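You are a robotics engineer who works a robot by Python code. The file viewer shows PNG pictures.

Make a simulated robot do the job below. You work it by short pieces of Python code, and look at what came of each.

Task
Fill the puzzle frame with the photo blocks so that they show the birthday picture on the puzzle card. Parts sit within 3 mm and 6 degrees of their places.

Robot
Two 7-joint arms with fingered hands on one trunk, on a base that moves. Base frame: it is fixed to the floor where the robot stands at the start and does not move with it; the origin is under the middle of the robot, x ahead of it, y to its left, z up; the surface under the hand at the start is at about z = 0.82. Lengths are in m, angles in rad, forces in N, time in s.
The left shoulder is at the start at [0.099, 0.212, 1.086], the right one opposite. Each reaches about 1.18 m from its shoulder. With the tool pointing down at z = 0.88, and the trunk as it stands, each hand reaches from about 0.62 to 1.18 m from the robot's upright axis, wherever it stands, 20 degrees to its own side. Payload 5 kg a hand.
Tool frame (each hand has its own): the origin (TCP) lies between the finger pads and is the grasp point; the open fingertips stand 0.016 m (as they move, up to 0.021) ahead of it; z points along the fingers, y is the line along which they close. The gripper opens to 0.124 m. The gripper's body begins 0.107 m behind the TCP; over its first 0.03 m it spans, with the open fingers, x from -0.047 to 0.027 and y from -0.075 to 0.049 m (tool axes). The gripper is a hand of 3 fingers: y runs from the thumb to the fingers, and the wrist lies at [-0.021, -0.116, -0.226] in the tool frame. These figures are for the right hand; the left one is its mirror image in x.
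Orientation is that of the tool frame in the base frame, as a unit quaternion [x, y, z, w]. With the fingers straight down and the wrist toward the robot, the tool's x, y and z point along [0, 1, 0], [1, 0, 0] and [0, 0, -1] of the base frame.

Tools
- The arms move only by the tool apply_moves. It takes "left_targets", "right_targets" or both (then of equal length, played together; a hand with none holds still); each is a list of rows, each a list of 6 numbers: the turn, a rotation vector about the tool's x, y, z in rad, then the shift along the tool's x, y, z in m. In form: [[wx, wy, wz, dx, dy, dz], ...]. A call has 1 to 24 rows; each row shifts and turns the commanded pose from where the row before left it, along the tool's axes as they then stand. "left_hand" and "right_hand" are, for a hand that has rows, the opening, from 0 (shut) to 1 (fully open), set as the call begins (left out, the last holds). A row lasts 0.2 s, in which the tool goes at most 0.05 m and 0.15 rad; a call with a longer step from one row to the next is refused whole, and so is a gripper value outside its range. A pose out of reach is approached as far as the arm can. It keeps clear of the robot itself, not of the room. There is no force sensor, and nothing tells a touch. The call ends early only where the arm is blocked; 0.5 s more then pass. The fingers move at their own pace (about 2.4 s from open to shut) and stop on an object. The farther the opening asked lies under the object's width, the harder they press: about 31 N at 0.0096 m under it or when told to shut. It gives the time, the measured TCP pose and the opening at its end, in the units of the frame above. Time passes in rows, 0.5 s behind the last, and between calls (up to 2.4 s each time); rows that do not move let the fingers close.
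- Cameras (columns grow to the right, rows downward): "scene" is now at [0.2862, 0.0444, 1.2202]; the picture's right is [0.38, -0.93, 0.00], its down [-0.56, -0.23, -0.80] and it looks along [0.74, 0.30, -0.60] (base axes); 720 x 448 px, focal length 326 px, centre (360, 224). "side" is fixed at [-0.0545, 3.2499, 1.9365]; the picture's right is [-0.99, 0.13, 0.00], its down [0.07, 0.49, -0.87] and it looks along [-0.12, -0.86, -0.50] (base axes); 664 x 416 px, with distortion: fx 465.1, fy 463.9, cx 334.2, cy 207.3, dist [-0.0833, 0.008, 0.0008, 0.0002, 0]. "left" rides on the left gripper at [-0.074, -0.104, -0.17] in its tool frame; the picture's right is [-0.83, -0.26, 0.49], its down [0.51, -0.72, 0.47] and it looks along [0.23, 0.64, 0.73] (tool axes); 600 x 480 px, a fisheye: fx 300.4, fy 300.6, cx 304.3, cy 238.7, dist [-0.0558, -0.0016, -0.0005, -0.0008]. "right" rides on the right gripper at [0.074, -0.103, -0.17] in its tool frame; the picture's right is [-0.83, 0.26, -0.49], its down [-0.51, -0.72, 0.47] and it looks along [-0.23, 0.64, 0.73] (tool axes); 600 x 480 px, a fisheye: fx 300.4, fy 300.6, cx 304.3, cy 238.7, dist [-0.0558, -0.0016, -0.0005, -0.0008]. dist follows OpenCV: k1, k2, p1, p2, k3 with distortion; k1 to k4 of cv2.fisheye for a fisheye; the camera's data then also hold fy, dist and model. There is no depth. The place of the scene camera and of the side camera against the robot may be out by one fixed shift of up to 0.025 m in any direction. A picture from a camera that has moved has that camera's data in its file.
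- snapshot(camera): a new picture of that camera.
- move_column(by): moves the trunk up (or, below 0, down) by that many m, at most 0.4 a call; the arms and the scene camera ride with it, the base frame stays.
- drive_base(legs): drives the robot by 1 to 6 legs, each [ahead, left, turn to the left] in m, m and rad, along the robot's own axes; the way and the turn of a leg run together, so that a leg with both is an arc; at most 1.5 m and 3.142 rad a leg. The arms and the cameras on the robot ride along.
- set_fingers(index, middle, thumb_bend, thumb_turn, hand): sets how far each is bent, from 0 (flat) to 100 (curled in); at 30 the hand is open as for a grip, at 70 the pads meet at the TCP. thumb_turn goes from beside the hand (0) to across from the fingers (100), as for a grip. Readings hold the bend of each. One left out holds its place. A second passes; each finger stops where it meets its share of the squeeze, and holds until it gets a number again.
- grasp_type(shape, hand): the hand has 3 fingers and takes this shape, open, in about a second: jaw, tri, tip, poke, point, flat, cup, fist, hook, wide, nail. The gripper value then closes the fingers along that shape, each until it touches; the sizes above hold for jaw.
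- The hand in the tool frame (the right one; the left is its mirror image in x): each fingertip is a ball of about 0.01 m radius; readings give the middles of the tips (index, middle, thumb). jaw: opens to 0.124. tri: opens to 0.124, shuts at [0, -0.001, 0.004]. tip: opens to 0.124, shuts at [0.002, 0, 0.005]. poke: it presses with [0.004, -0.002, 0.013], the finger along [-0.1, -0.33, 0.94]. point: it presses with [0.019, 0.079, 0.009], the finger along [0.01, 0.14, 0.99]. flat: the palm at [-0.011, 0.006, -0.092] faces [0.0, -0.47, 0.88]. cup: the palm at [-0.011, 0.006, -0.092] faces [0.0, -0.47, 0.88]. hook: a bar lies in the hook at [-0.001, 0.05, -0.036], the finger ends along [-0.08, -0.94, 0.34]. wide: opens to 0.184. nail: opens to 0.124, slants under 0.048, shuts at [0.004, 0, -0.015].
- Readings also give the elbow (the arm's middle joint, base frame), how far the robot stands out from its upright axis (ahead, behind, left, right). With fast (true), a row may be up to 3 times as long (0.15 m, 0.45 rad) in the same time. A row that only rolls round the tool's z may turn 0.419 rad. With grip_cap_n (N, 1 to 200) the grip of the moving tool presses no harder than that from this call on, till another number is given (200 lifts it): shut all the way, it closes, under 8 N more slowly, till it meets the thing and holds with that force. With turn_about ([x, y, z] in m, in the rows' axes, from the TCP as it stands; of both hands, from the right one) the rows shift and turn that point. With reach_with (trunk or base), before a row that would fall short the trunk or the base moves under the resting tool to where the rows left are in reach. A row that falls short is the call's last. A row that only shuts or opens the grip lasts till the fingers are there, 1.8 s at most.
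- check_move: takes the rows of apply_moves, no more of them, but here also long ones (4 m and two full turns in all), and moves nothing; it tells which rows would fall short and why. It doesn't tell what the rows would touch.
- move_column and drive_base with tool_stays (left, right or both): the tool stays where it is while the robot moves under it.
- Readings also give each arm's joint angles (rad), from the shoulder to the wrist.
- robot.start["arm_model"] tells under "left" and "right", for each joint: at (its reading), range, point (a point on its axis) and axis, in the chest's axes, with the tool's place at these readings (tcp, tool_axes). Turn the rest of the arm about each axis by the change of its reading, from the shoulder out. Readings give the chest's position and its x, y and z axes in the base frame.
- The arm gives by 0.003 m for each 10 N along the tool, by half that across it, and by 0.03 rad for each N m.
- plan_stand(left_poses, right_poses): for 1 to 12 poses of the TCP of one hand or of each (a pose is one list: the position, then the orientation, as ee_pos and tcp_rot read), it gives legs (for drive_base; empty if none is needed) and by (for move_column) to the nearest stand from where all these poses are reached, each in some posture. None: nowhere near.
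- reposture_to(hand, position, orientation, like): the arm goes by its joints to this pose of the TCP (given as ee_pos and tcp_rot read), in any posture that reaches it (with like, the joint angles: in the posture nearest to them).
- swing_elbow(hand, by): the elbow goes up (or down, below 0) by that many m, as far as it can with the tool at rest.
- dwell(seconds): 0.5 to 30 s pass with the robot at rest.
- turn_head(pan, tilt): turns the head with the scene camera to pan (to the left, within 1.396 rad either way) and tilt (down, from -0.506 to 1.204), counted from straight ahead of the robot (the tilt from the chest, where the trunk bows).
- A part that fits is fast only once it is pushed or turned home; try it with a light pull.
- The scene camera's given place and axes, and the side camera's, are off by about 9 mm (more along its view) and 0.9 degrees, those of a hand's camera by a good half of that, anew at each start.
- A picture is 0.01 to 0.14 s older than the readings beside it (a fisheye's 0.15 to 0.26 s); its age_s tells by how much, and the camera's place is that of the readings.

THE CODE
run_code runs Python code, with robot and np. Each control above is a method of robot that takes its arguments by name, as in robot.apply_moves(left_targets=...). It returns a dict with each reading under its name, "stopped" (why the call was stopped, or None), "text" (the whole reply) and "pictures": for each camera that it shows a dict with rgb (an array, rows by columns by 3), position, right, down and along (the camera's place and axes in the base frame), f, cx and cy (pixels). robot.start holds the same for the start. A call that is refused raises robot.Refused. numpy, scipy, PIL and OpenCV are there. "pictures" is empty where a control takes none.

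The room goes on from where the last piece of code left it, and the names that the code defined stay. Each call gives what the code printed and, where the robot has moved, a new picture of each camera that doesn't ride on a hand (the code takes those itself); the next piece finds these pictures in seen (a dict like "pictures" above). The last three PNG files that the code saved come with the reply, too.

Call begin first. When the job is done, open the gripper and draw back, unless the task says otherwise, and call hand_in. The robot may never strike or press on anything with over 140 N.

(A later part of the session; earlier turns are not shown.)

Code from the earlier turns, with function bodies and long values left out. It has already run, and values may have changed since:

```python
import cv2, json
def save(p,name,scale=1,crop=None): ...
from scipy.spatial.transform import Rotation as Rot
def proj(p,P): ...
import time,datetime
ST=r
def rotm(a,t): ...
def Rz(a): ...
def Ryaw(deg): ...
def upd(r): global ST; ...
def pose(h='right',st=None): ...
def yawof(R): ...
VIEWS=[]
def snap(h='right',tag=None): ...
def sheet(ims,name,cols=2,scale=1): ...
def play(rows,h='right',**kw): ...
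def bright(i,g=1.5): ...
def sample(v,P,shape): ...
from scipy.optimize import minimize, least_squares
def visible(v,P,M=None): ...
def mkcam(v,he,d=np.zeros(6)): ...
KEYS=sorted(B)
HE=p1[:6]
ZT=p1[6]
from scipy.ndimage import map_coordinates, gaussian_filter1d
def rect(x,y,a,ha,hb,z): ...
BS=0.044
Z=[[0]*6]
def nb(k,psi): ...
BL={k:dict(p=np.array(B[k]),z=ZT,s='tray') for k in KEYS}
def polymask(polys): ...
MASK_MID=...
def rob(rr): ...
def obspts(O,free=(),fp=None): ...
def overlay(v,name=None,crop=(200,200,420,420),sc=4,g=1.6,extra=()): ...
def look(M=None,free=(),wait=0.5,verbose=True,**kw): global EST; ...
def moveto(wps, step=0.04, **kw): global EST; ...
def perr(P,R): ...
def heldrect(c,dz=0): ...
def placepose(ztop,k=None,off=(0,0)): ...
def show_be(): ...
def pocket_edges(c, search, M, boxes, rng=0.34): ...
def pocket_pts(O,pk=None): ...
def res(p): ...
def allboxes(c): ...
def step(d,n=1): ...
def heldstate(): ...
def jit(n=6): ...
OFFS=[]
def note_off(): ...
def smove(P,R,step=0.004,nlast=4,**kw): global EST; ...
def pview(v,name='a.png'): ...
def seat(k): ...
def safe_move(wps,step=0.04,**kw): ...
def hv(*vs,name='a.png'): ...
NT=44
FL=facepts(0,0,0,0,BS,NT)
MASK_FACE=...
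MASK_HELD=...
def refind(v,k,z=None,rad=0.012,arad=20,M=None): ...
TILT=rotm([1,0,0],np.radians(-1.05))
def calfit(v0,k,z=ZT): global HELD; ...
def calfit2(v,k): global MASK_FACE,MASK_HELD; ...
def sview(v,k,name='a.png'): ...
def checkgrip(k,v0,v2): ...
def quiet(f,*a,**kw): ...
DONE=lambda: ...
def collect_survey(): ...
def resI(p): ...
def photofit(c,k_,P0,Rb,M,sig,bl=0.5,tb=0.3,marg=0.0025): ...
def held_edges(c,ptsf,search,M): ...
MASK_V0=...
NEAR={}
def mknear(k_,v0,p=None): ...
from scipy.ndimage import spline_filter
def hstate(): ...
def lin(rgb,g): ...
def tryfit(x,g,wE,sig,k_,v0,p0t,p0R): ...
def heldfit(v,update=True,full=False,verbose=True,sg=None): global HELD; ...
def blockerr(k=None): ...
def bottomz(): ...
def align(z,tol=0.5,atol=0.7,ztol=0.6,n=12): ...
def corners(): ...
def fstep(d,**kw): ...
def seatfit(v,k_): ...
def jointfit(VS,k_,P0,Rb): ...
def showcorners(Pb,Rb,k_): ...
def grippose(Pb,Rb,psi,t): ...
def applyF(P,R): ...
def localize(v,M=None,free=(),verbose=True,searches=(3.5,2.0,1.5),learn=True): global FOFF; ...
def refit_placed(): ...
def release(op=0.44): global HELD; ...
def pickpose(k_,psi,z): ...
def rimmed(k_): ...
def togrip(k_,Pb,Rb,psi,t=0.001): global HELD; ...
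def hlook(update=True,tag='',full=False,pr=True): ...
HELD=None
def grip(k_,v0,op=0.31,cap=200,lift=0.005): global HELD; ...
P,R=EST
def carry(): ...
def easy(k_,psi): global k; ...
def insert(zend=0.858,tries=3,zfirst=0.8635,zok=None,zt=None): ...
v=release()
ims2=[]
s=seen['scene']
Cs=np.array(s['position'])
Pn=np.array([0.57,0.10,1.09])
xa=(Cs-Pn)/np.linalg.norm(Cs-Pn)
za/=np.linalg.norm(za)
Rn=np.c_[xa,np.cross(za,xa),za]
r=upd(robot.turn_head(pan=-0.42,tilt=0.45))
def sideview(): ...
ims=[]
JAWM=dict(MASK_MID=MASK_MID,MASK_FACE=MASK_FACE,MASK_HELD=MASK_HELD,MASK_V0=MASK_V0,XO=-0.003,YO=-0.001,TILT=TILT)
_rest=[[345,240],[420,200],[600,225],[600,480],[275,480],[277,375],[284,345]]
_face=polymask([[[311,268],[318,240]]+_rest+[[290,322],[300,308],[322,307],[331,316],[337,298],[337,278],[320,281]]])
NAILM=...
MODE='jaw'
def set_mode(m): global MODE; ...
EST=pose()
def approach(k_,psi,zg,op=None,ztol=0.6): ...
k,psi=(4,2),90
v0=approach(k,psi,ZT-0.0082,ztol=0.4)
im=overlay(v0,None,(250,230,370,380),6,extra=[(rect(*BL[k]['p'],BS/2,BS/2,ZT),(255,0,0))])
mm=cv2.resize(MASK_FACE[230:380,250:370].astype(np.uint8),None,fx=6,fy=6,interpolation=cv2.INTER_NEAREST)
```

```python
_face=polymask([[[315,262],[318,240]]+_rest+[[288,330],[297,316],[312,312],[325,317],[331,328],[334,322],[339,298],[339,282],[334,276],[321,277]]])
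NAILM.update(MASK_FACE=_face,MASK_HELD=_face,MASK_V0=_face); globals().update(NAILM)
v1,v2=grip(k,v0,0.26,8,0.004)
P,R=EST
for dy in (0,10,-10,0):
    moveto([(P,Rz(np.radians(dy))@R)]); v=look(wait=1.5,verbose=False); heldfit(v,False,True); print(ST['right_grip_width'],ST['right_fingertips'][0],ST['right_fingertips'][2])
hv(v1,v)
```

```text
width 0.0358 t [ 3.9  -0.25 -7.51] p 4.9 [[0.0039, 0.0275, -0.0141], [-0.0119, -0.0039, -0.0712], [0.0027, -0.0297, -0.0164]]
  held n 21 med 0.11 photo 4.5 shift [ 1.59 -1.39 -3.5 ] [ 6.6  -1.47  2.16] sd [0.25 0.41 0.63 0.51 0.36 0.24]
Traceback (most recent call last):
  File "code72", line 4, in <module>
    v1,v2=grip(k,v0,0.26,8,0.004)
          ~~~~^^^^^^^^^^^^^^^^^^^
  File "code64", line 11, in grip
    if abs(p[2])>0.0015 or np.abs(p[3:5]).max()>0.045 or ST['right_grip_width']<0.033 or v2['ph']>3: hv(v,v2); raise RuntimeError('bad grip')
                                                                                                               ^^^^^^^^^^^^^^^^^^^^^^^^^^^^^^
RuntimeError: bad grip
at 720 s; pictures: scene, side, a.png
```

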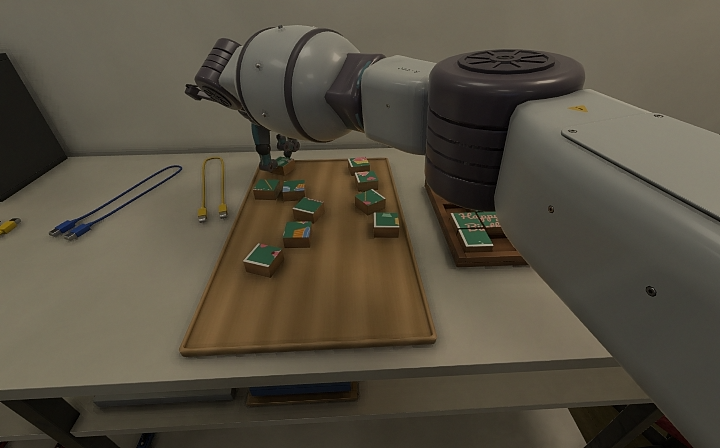

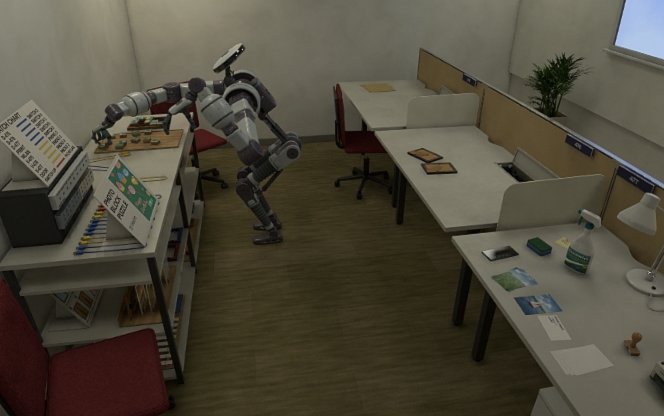

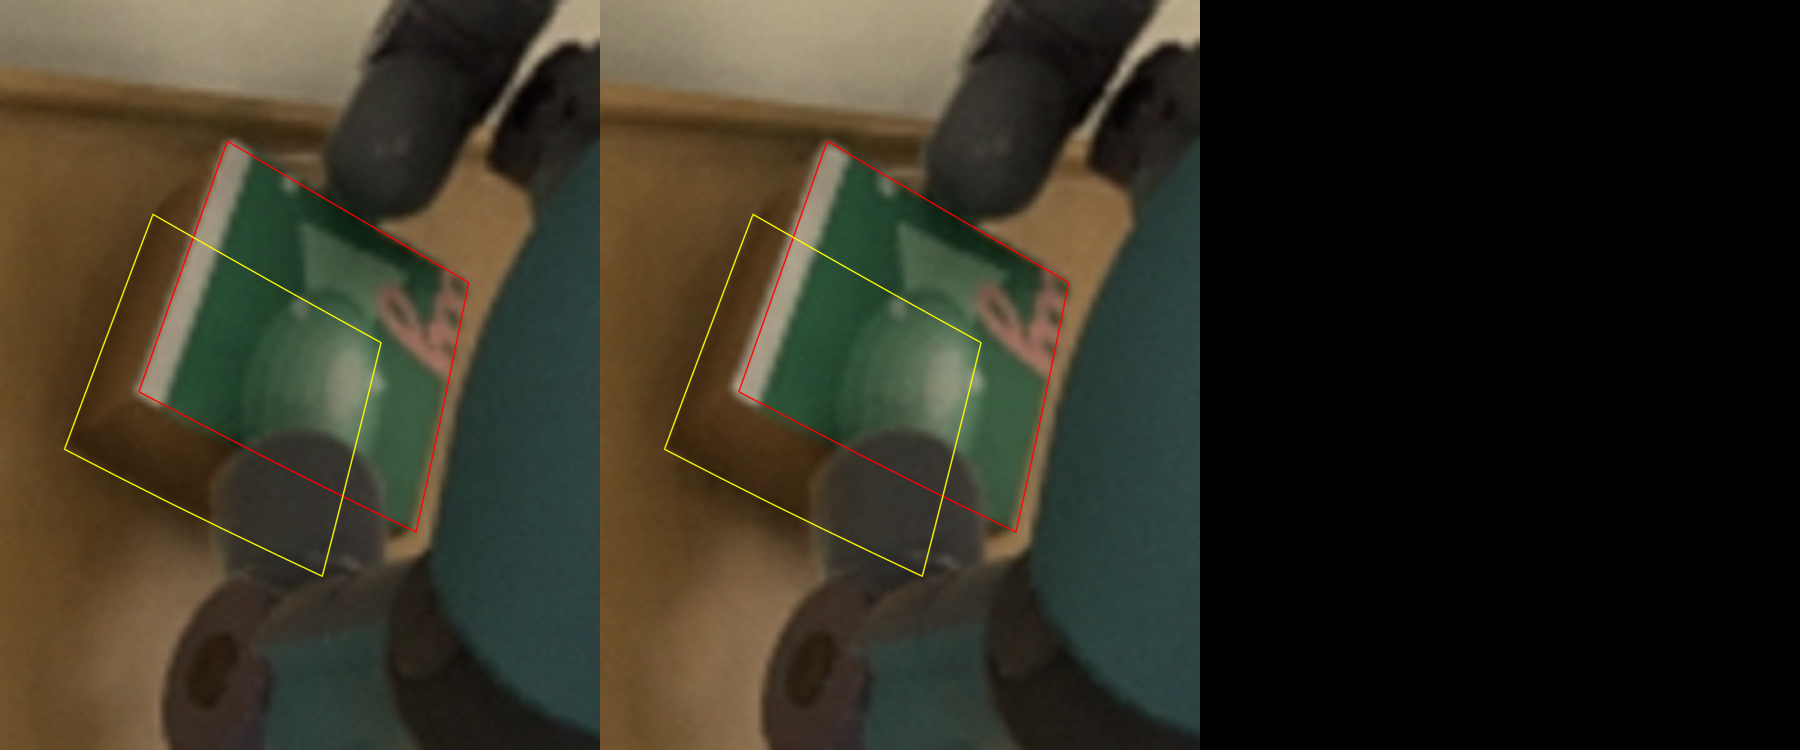

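```python
v1,v2=VIEWS[-2],VIEWS[-1]
N=NEAR[k]; P,R=v1['c']['tool']; W=P+(FL@HELD['R'].T+HELD['t'])@R.T
a=N['T'][0.6].reshape(NT,NT,3)*100; b=sample(v1['c'],W,(NT,NT)); m=(N['m']&visible(v1['c'],W,MASK_FACE)).reshape(NT,NT,1)
sheet([cv2.resize(np.clip(x,0,255).astype(np.uint8),None,fx=10,fy=10,interpolation=cv2.INTER_NEAREST) for x in (a*2,b*2,(128+(a-b)*4)*m)],'a.png',3)
print(HELD)
```

```text
{'k': (4, 2), 't': array([ 0.00389629, -0.00025389, -0.0075068 ]), 'R': array([[-0.9998977 , -0.01290758,  0.00616273],
       [-0.01243853,  0.99740686,  0.07088604],
       [-0.00706171,  0.07080213, -0.99746538]]), 'z0': np.float64(-0.00731439525649179), 'R0': array([[-0.99998814, -0.00481107,  0.0007551 ],
       [-0.00477948,  0.99928951,  0.03738504],
       [-0.00093442,  0.03738099, -0.99930065]])}
at 720 s; pictures: a.png
```

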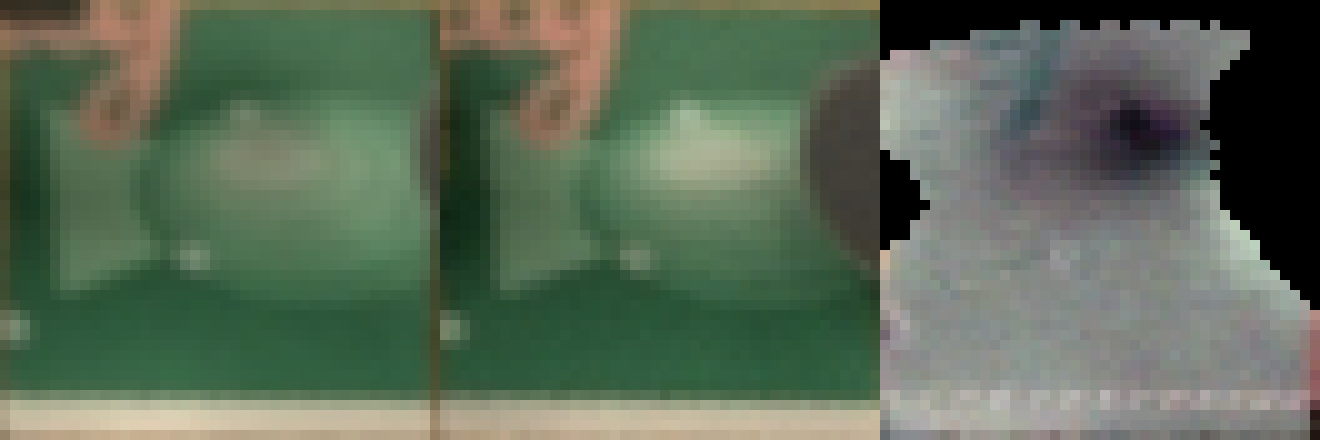

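```python
def heldfit(v,update=True,full=False,verbose=True,sg=None):
    global HELD
    c=dict(v['c']) if 'c' in v else mkcam(v,HE); P,R=c['tool']; t0,Rh0=HELD['t'].copy(),HELD['R'].copy(); p=np.zeros(6); N=NEAR[HELD['k']]
    HELD.setdefault('z0',t0[2]); HELD.setdefault('R0',Rh0.copy())
    sig=np.array([.003,.003,.002,.08,.08,.06]) if full else np.array([.003,.003,.0003,.012,.012,.06])
    off=np.zeros(6); off[2]=t0[2]-HELD['z0']; off[3:5]=Rot.from_matrix(Rh0@HELD['R0'].T).as_rotvec()[:2]
    def pts(p,l): return P+(l@(Rot.from_rotvec(p[3:]).as_matrix()@Rh0).T+t0+p[:3])@R.T
    img=c['rgb'].astype(np.float32)
    for search,bl,hp in ((3.5,1.8,0.004),(1.8,0.8,0.002),(1.5,0.6,0.0018)):
        O=held_edges(c,lambda l:pts(p,l),search,MASK_HELD); eb=np.array([N['eb'].get(int(i),np.nan) for i in O[:,7]]); O=O[~np.isnan(eb)]; eb=eb[~np.isnan(eb)]
        m=N['m']&visible(c,pts(p,FL),MASK_FACE)&(np.abs(FL[:,:2]).max(1)<BS/2-0.0012-bl*0.0008); F=FL[m]
        G=np.exp(-((F[:,None,:2]-F[None,:,:2])**2).sum(2)/(2*hp*hp)); G/=G.sum(1)[:,None]; HP=lambda x:x-G@x
        Tb=HP(np.log(np.maximum(N['T'][bl][m]*100,1)+8)); ib=np.log(cv2.GaussianBlur(img,(0,0),bl)[230:380,250:380]+8); sp=[spline_filter(ib[...,j].astype(float)) for j in range(3)]
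        def res(p):
            res.r=((proj(c,pts(p,O[:,:3]))-O[:,3:5])*O[:,5:7]).sum(1)-eb if len(O) else np.zeros(1)
            uv=proj(c,pts(p,F)); I=HP(np.stack([map_coordinates(sp[j],[uv[:,1]-230,uv[:,0]-250],order=3,prefilter=False) for j in range(3)],1))
            g=np.clip((I*Tb).sum(0)/(Tb*Tb).sum(0),0.6,1.6); res.ph=((I-Tb*g)*60).ravel()
            return np.r_[(0.3 if search<3 else 0.6)*rob(res.r/(0.6 if search<3 else 1)),0.35*rob(res.ph/2.5),(p+off)/sig]
        o=least_squares(res,p,x_scale=[.001]*3+[.02]*3,max_nfev=12); p=o.x; res(p)
    v['sd']=np.sqrt(np.diag(np.linalg.inv(o.jac.T@o.jac)))
    v['hp']=(t0+p[:3],Rot.from_rotvec(p[3:]).as_matrix()@Rh0)
    if update: HELD['t'],HELD['R']=v['hp']
    if verbose: print('  held n',len(O),'med %.2f'%np.median(np.abs(res.r)),'photo %.1f'%res.ph.std(),'shift',(p[:3]*1000).round(2),np.degrees(p[3:]).round(2),'sd',(v['sd']*[1e3,1e3,1e3,57,57,57]).round(2))
    v['ph']=res.ph.std()
    return p,np.median(np.abs(res.r))
HELD['R']=HELD['R0'].copy(); HELD['t'][2]=HELD['z0']
t0=time.time(); heldfit(v1); print(time.time()-t0); heldfit(v1,False,True); heldfit(v2,False,True)
P,R=EST
for dy in (0,10,-10,0):
    moveto([(P,Rz(np.radians(dy))@R)]); v=look(wait=1.5,verbose=False); heldfit(v,False,True); print(ST['right_grip_width'],ST['right_fingertips'][0],ST['right_fingertips'][2],EST[0][2])
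hv(v1,v)
```

```text
held n 26 med 0.14 photo 1.3 shift [ 0.11 -0.22 -0.04] [-0.14 -0.16  0.03] sd [0.11 0.19 0.27 0.39 0.28 0.17]
1.593209981918335
  held n 26 med 0.13 photo 1.3 shift [ 0.06 -0.11 -0.14] [-0.06  0.04 -0.03] sd [0.26 0.42 0.66 0.5  0.39 0.19]
  held n 26 med 0.10 photo 1.4 shift [ 0.28 -0.02 -0.03] [ 0.99 -2.18  0.6 ] sd [0.26 0.42 0.65 0.5  0.4  0.19]
  held n 26 med 0.09 photo 1.3 shift [ 0.4  -0.17 -0.33] [ 1.11 -2.02  0.61] sd [0.26 0.41 0.65 0.51 0.4  0.19]
0.0356 [0.0039, 0.0275, -0.0141] [0.0027, -0.0297, -0.0164] 0.8465658859948914
  held n 26 med 0.12 photo 1.3 shift [-0.2  -0.89  0.34] [-0.66 -2.7  -1.06] sd [0.26 0.42 0.66 0.56 0.42 0.21]
0.035 [0.0042, 0.0276, -0.0141] [0.0024, -0.0298, -0.0149] 0.8462363685196509
  held n 26 med 0.11 photo 1.3 shift [ 0.08 -0.71  0.65] [-0.67 -3.67 -0.34] sd [0.25 0.4  0.63 0.54 0.42 0.19]
0.0349 [0.0042, 0.0276, -0.0141] [0.0028, -0.029, -0.0158] 0.8476485338665403
  held n 26 med 0.09 photo 1.3 shift [ 0.02 -0.71  0.65] [-0.8  -2.73 -0.33] sd [0.26 0.41 0.65 0.54 0.42 0.2 ]
0.0349 [0.0042, 0.0276, -0.0141] [0.0028, -0.029, -0.0158] 0.8462008947159824
at 729 s; pictures: scene, side, a.png
```

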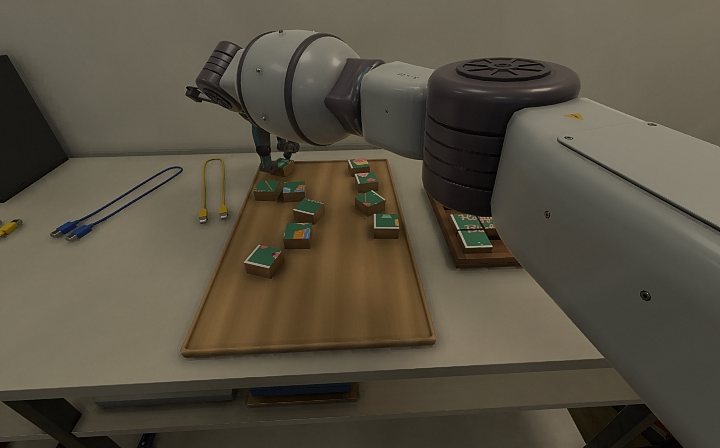

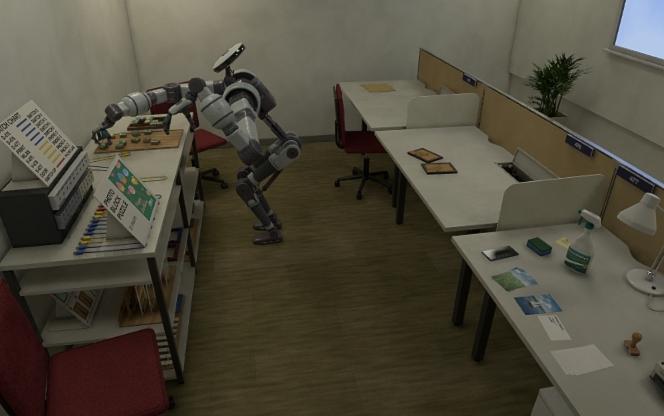

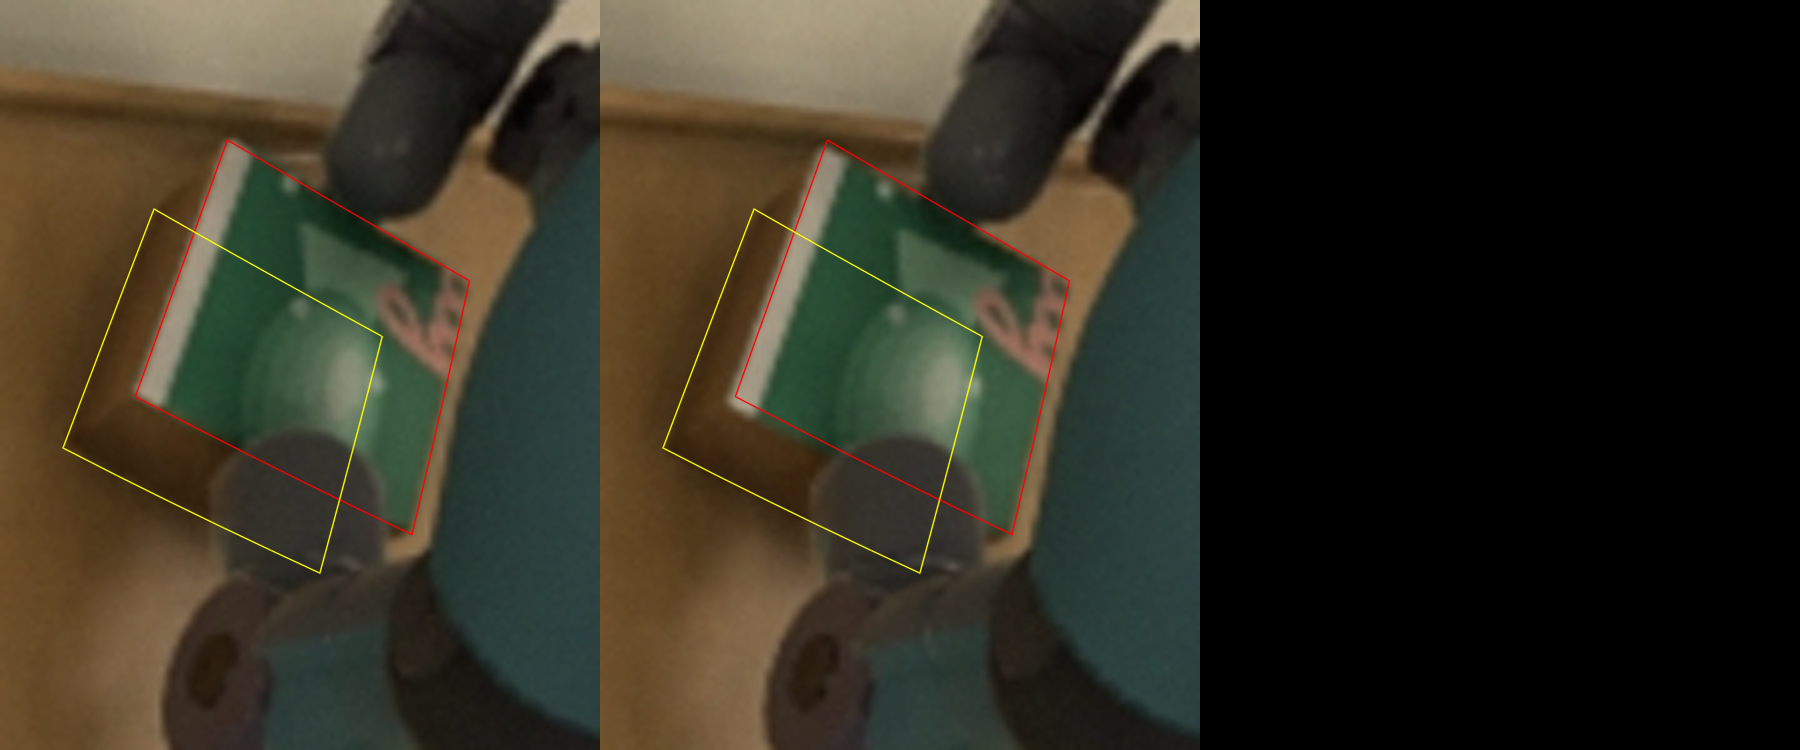

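```python
play(Z,right_hand=0.262,grip_cap_n=200); play(Z)
P,R=EST
for d,dy in (([0,0,0],0),([-.03,-.03,0],15),([0,0,0],-10),([-.03,-.03,0],10),([0,0,0],0)):
    moveto([(P+d,Rz(np.radians(dy))@R)],step=0.02); v=look(wait=1.5,verbose=False); heldfit(v,False,True); print(ST['right_grip_width'],ST['right_fingertips'][0],ST['right_fingertips'][2],EST[0][2])
hv(v1,v)
```

```text
held n 26 med 0.08 photo 1.3 shift [ 0.02 -0.71  0.63] [-0.73 -2.74 -0.3 ] sd [0.26 0.41 0.65 0.55 0.42 0.2 ]
0.0349 [0.0042, 0.0276, -0.0141] [0.0028, -0.029, -0.0158] 0.8461697322531909
  held n 26 med 0.15 photo 1.2 shift [ 0.23 -0.64  0.54] [-0.28 -2.92  0.03] sd [0.24 0.4  0.63 0.55 0.41 0.2 ]
0.0352 [0.0042, 0.0276, -0.0141] [0.0031, -0.0298, -0.0155] 0.8461680187378179
  held n 26 med 0.10 photo 1.4 shift [ 0.2  -0.5   0.69] [-0.29 -2.5  -0.1 ] sd [0.25 0.41 0.65 0.52 0.41 0.19]
0.0346 [0.0042, 0.0276, -0.0141] [0.0031, -0.0298, -0.0155] 0.8459606804809213
  held n 26 med 0.16 photo 1.2 shift [ 0.59 -0.87  0.16] [-0.01 -3.51  0.1 ] sd [0.24 0.39 0.62 0.55 0.4  0.19]
0.0346 [0.0042, 0.0276, -0.0141] [0.0031, -0.0298, -0.0155] 0.846733121708125
  held n 26 med 0.14 photo 1.3 shift [ 0.66 -0.93  0.17] [-0.15 -4.19  0.01] sd [0.24 0.39 0.63 0.55 0.42 0.19]
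0.0346 [0.0042, 0.0276, -0.0141] [0.0031, -0.0298, -0.0155] 0.8469024617754068
at 742 s; pictures: scene, side, a.png
```

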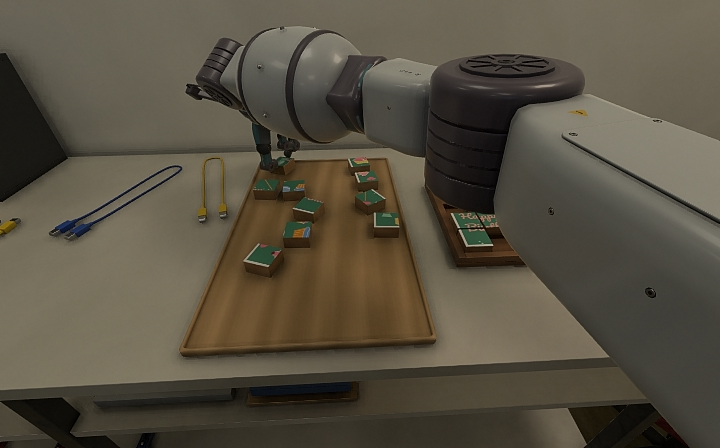

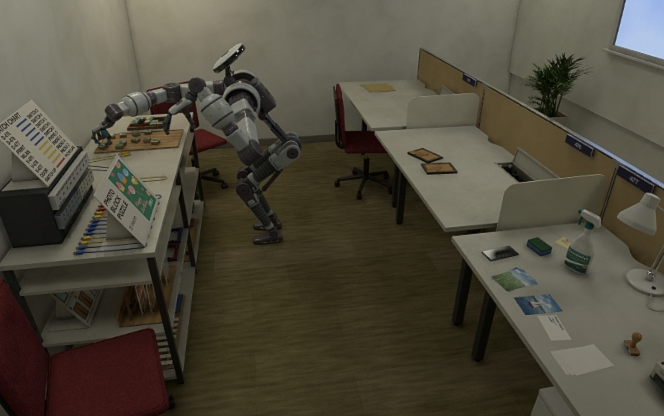

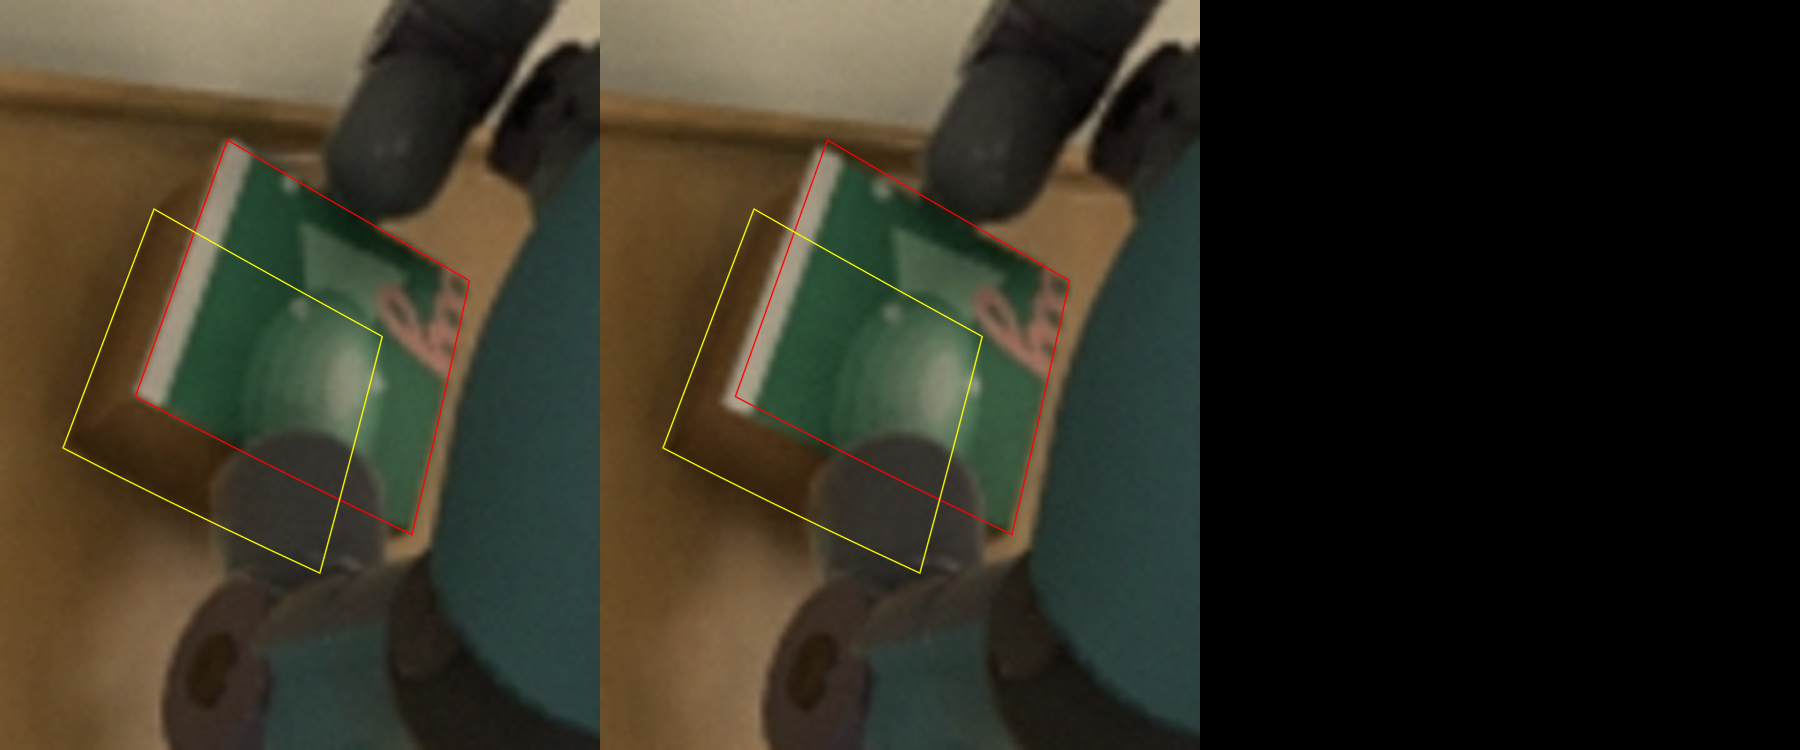

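```python
def putdown():
    global HELD
    k_=HELD['k']; P,R=EST; top=(P+R@HELD['t'])[2]
    moveto([(P+[0,0,ZT-top-0.0002],R)],step=0.002); play(Z,right_hand=0.385); play(Z)
    c=P+R@HELD['t']; Rb=R@HELD['R']; BL[k_].update(s='tray',p=np.array([c[0],c[1],np.arctan2(Rb[1,0],Rb[0,0])])); HELD=None
    P,R=EST; moveto([(P+[0,0,0.03],R)],step=0.01); v=look(free=[k_],verbose=False)
    c=v['c']; p=BL[k_]['p']; q,s=photofit(c,k_,np.r_[p[:2],ZT],Rz(p[2]),MASK_MID,np.array([.003,.003,1e-5,1e-4,1e-4,.05])); print('photo vs edges',(q*1000).round(2),s)
    BL[k_]['p']=p+0.5*q[[0,1,5]]
def center(k_,psi,zg,xtol=0.22,ztol=0.45,n=20):
    for i in range(n):
        Pt,Rt=pickpose(k_,psi,zg); e=Rt.T@(EST[0]-Pt)*1000
        if abs(e[0])<xtol and abs(e[2])<ztol and abs(e[1])<1.3 and i>0: break
        smove(Pt+np.random.uniform(-3e-4,3e-4,3),Rt,nlast=8); v=look(verbose=False); note_off(); xtol+=0.005; ztol+=0.01
    print('centred',i,e.round(2),perr(Pt,Rt)[1]); return VIEWS[-1]
def grip(k_,v0,op=0.31,cap=200,lift=0.005):
    global HELD
    mknear(k_,v0)
    play(Z,right_hand=op,grip_cap_n=cap); play(Z*2)
    BL[k_]['s']='held'
    v=look(verbose=False); P,R=EST; HELD=dict(k=k_,t=R.T@(np.r_[BL[k_]['p'][:2],ZT]-P),R=R.T@Rz(BL[k_]['p'][2]))
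    heldfit(v,verbose=False); heldfit(v,verbose=False); print('  width',ST['right_grip_width'],'t',(HELD['t']*1000).round(2),'p %.1f'%v['ph'],ST['right_fingertips'])
    moveto([(P+[0,0,lift],R)],step=0.004)
    v2=look(verbose=False); p,m=heldfit(v2,False,True)
    if abs(p[2])>0.0015 or np.abs(p[3:5]).max()>(0.045 if MODE=='jaw' else 0.08) or ST['right_grip_width']<0.033 or v2['ph']>3: hv(v,v2); raise RuntimeError('bad grip')
    heldfit(v2,verbose=False)
    return v,v2
putdown(); NAILM['XO']=XO=0.0032
v0=approach(k,psi,ZT-0.0085,ztol=0.8); v0=center(k,psi,ZT-0.0085)
v1,v2=grip(k,v0,0.262,200,0.006)
P,R=EST
for d,dy in (([-.03,-.03,0],15),([0,0,0],-10),([-.03,-.03,0],10),([0,0,0],0)):
    moveto([(P+d,Rz(np.radians(dy))@R)],step=0.02); v=look(wait=1.5,verbose=False); heldfit(v,False,True); print(ST['right_grip_width'],ST['right_fingertips'][0],ST['right_fingertips'][2],EST[0][2])
hv(v1,v)
```

```text
photo vs edges [-0.23 -0.49  0.   -0.    0.    6.09] 1.8634152531678698
at grip (4, 2) (array([1.05, 0.34, 0.71]), array([-0.16,  0.07,  0.06])) lsd [0.1  0.17 0.25]
centred 11 [-0.09 -0.23 -0.43] [-0.15  0.1   0.04]
  width 0.0357 t [ 3.09 -0.5  -6.84] p 1.3 [[0.0042, 0.0278, -0.0144], [-0.012, -0.0029, -0.0709], [0.0032, -0.0292, -0.0156]]
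  held n 24 med 0.13 photo 1.3 shift [ 0.24 -0.32 -0.38] [ 0.84 -0.91  0.31] sd [0.26 0.42 0.66 0.52 0.41 0.19]
  held n 24 med 0.16 photo 1.2 shift [ 0.23 -0.22 -0.47] [ 0.79 -0.6   0.24] sd [0.25 0.4  0.63 0.51 0.39 0.2 ]
0.0357 [0.0042, 0.0278, -0.0144] [0.0032, -0.0292, -0.0156] 0.8489277597725771
  held n 24 med 0.13 photo 1.5 shift [ 0.25 -0.2  -0.25] [ 0.13 -1.56 -0.  ] sd [0.26 0.42 0.66 0.52 0.42 0.2 ]
0.0357 [0.0042, 0.0278, -0.0144] [0.0032, -0.0292, -0.0156] 0.8493454923967003
  held n 24 med 0.10 photo 1.3 shift [ 0.21 -0.13  0.12] [-0.3  -2.75 -0.14] sd [0.26 0.41 0.65 0.56 0.42 0.21]
0.0357 [0.0042, 0.0278, -0.0144] [0.0032, -0.0292, -0.0156] 0.8494002435252928
  held n 24 med 0.11 photo 1.4 shift [ 0.25 -0.17  0.16] [-0.28 -3.49 -0.22] sd [0.25 0.4  0.64 0.55 0.42 0.2 ]
0.0357 [0.0039, 0.0271, -0.0138] [0.0032, -0.0292, -0.0156] 0.8492513043888243
at 776 s; pictures: scene, side, a.png
```

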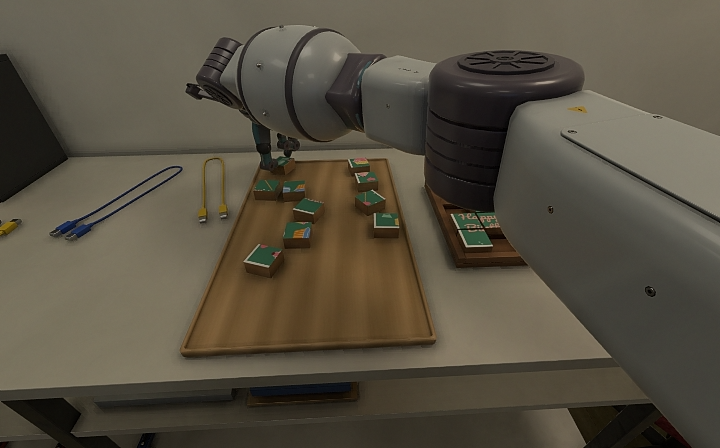

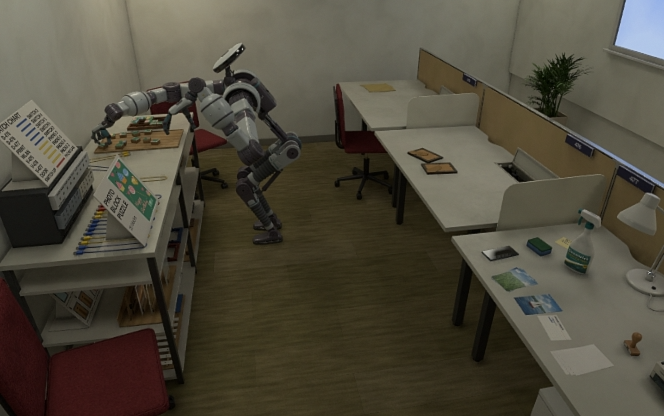

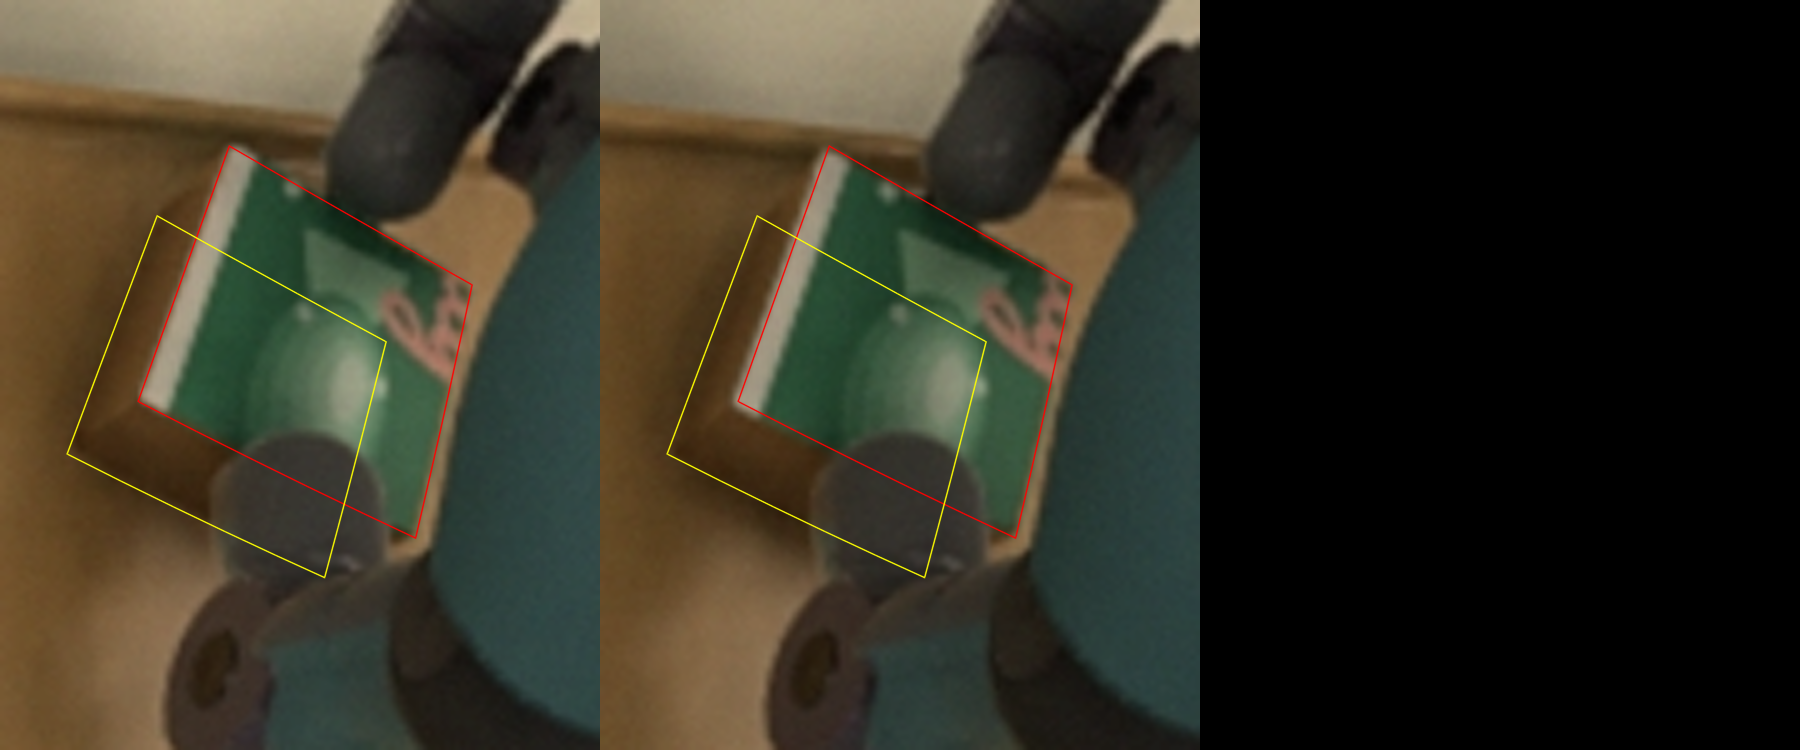

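```python
import inspect
def worldtilt(v):
    P,R=v['c']['tool']; Rb=R@v['hp'][1]; up=Rb[:,2]; return np.degrees([up@R[:,0]/np.linalg.norm(R[:2,0]),up@R[:,1]]).round(1)
P,R=EST; P=P+[0,0,0.003]
for ty in (0,4,4,4,4,4):
    for d in ([-.02,-.02,0],[0,0,0]): moveto([(P+d,R@rotm([0,1,0],np.radians(ty)))],step=0.02)
    v=look(wait=1.0,verbose=False); p,m=heldfit(v,False,True); Rb=EST[1]@v['hp'][1]; print('world tilt',np.degrees(np.arcsin(Rb[:2,2]@Ryaw(yawof(R))[:2,:2])).round(1),ST['right_grip_width'])
```

```text
held n 24 med 0.14 photo 1.3 shift [ 0.31 -0.15  0.11] [ 0.23 -3.77 -0.11] sd [0.25 0.4  0.63 0.55 0.42 0.2 ]
world tilt [4.5 0.5] 0.0356
  held n 24 med 0.23 photo 1.3 shift [ 0.4  -0.19  0.05] [ 0.27 -4.13 -0.06] sd [0.24 0.39 0.62 0.54 0.41 0.19]
world tilt [1.  0.3] 0.0356
  held n 24 med 0.17 photo 1.3 shift [ 0.83 -0.23  0.11] [-0.57 -4.03  0.73] sd [0.24 0.39 0.62 0.56 0.43 0.19]
world tilt [0.7 0.1] 0.0354
  held n 24 med 0.21 photo 1.3 shift [ 0.84 -0.18  0.22] [-0.65 -4.22  0.82] sd [0.24 0.38 0.61 0.56 0.43 0.19]
world tilt [ 0.7 -0.5] 0.0354
  held n 24 med 0.18 photo 1.3 shift [ 0.55 -0.27 -0.26] [ 0.07 -4.83 -0.17] sd [0.24 0.39 0.61 0.55 0.42 0.2 ]
world tilt [1.7 0.2] 0.0356
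  held n 23 med 0.21 photo 1.3 shift [ 0.61 -0.28 -0.3 ] [ 0.01 -4.92 -0.19] sd [0.24 0.38 0.61 0.56 0.42 0.2 ]
world tilt [1.8 0.5] 0.0356
at 793 s; pictures: scene, side
```

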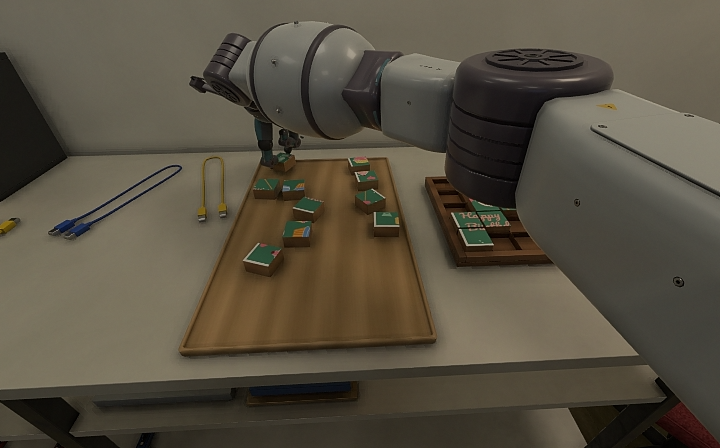

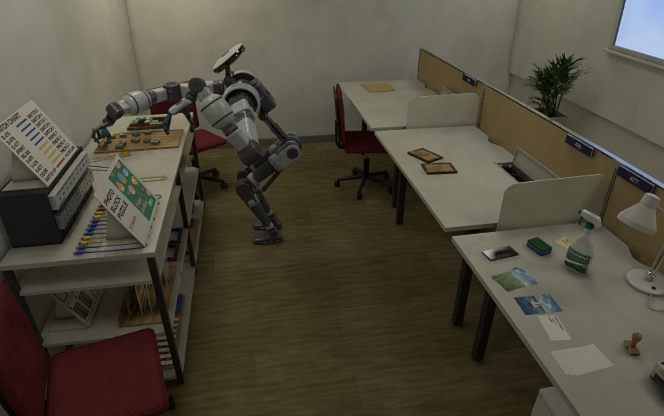

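```python
def hlook(update=True,tag='',full=False,pr=True):
    v=look(verbose=False); keep=(HELD['t'],HELD['R'])
    if MODE=='nail' and update:
        heldfit(v,False,True,False); HELD['R']=v['hp'][1]; HELD['R0']=HELD['R'].copy(); HELD['z0']+=0.15*(v['hp'][0][2]-HELD['z0'])
    p,m=heldfit(v,update,full,verbose=False); e,a=blockerr(); dR=np.degrees(Rot.from_matrix(HELD['R']@keep[1].T).as_rotvec())
    if pr: print(tag,e.round(2),a.round(1),'| hand',(p[:3]*1000).round(2),dR.round(1),'e%.2f p%.1f'%(m,v['ph']),'w',ST['right_grip_width'],'tz %.2f'%(HELD['t'][2]*1000))
    if v['ph']>2.9 or np.abs(dR[:2]).max()>7 or ST['right_grip_width']<0.033 or HELD['R'][2,2]>-np.cos(np.radians(11)):
        HELD['t'],HELD['R']=keep; pview(v); print(v['ph'],p,dR,ST['right_grip_width']); raise RuntimeError('held block fit poor')
    v['hs']=p; return v,e,a
def carry():
    P,R=EST; zc=0.902+min(0,HELD['t'][2])
    moveto([(np.r_[P[:2],zc],R)],step=0.012)
    Pt,Rt=placepose(0.902); w=Rot.from_matrix(R.T@Rt).as_rotvec()
    Pm=np.r_[max(0.72,(P[0]+Pt[0])/2),min(P[1],0.17),zc]
    safe_move([(Pm,R@Rot.from_rotvec(w*0.6).as_matrix())],step=0.025); hlook(pr=MODE=='nail')
    safe_move([placepose(0.90),(*placepose(0.886),0.01)],step=0.025)
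    v,e,a=hlook(tag='hover'); OFFS.clear(); note_off(); return v,e,a
HELD['t'],HELD['R']=v['hp']; HELD['R0']=HELD['R'].copy()
hlook(); carry(); v=insert(0.861); pview(v)
```

```text
[309.93 452.86 861.14] [  -2.4   -0.5 -117.3] | hand [-0.11  0.2   0.27] [ 0.2 -0.2  0.1] e0.24 p1.3 w 0.0356 tz -6.93
 [153.16 241.57 902.45] [ -0.7  -2.4 -47. ] | hand [ 0.12 -0.27  0.07] [-0.8 -1.7 -0.4] e0.13 p1.4 w 0.035 tz -6.86
hover [  0.19  -0.8  885.06] [-1.9 -1.3 -0.3] | hand [ 0.41  0.54 -0.01] [ 1.8 -1.7  1.3] e0.28 p1.5 w 0.0353 tz -6.88
 aligned 6 [ -0.04  -0.09 869.05] [ 0.2 -0.2  0.1]
  cmd 863.5 [ -0.09  -0.3  863.92] free [ -0.5  -0.5 864.2] [-0.2  2.1  0.4] hand [-0.2 -0.2 -0.1] [ 0.3  2.3 -0.2] tcp 856.6
  cmd 861.5 [ -0.2   -0.34 861.86] free [ -0.6  -0.6 862.2] [-0.2  2.   0.4] hand [-0.1 -0.4 -0.2] [ 0.4  2.2 -0.3] tcp 854.5
at 813 s; pictures: scene, side, a.png
```

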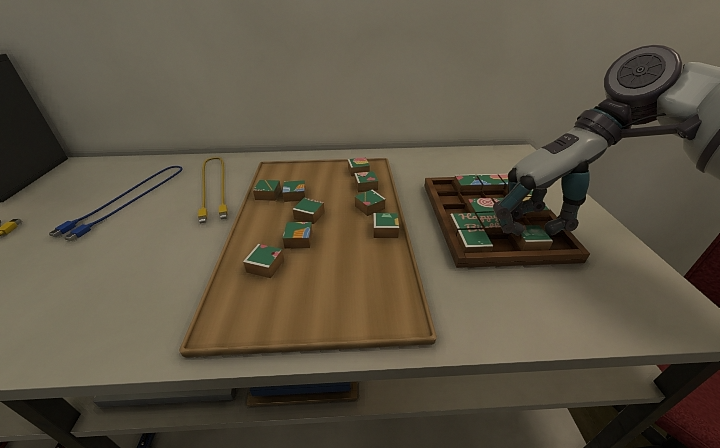

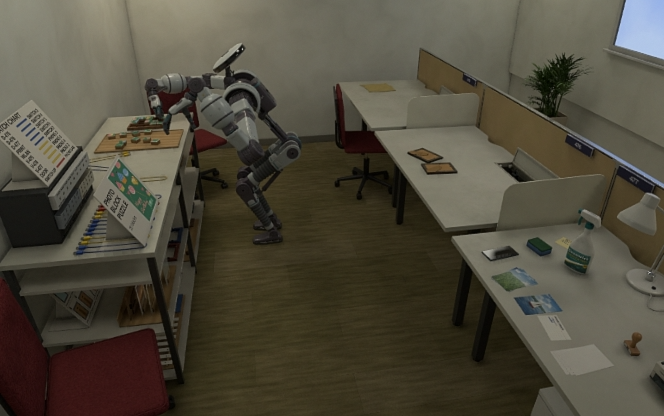

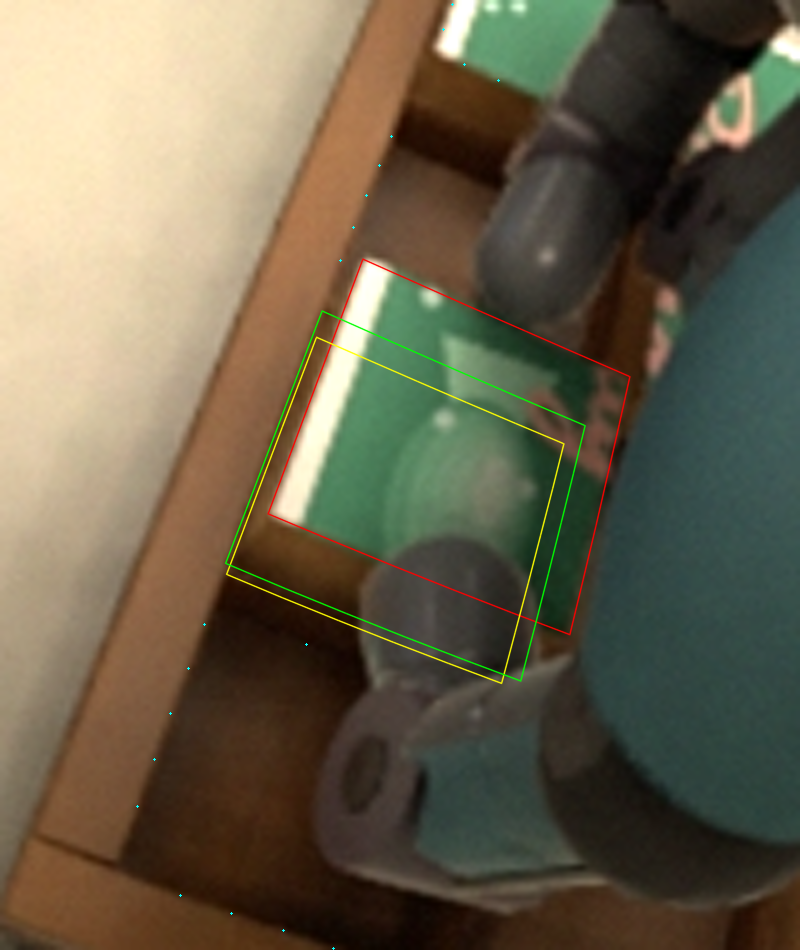

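```python
print(np.degrees(np.arcsin(HELD['R'][:2,2])))
v=release(0.37); ims=[sview(v,k,None)]
set_mode('jaw'); play(Z,right_hand=0.47)
def easy(k_,psi):
    global k
    k=k_; print('=====',k_,psi)
    onrim=any(x not in KEYS for x in nb(k_,psi))
    v0=approach(k_,psi,ZT+(0.0 if onrim else -0.002),ztol=0.7)
    grip(k_,v0); carry()
    zend=max(0.859,(0.8612 if onrim else 0.8575)-HELD['t'][2])
    insert(zend); v=release(); return sview(v,k_,None)
for kk,psi in [((4,3),0),((3,3),90)]:
    ims.append(easy(kk,psi))
sheet(ims,'a.png',3,0.5)
```

```text
[10.67235768  1.62524111]
seat (4, 2) [-0.34  0.58  0.11] dz,tilt (array([ 1.9, -0.3,  0.4]), np.float64(1.4)) FOFF [-0.6 -2.  11. ]
===== (4, 3) 0
CHECK right hand would fall short: row 20, 21, 22, 23, 24 (row 20: joint 6, 7 at its end (1 is at the shoulder); short by 0.008 m and 0.105 rad; another posture of the arm reaches the last pose; with reach_with the robot looks for a place from which the rows are in reach)
right fingertips at the last pose, as now bent (base frame): [[0.806, 0.111, 0.901], [0.783, 0.115, 0.901], [0.81, 0.187, 0.901]]
Traceback (most recent call last):
  File "code79", line 14, in <module>
    ims.append(easy(kk,psi))
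               ~~~~^^^^^^^^
  File "code79", line 9, in easy
    v0=approach(k_,psi,ZT+(0.0 if onrim else -0.002),ztol=0.7)
  File "code71", line 18, in approach
    safe_move([(np.r_[P[:2],max(P[2],0.905)],R),(Pt,Rt),(*pickpose(k_,psi,0.885+dz/2),0.015)],right_hand=op)
    ~~~~~~~~~^^^^^^^^^^^^^^^^^^^^^^^^^^^^^^^^^^^^^^^^^^^^^^^^^^^^^^^^^^^^^^^^^^^^^^^^^^^^^^^^^^^^^^^^^^^^^^^
  File "code32", line 6, in safe_move
    if not t.startswith('every row'): print('CHECK',t); raise RuntimeError('reach')
                                                        ^^^^^^^^^^^^^^^^^^^^^^^^^^^
RuntimeError: reach
at 821 s; pictures: scene, side
```

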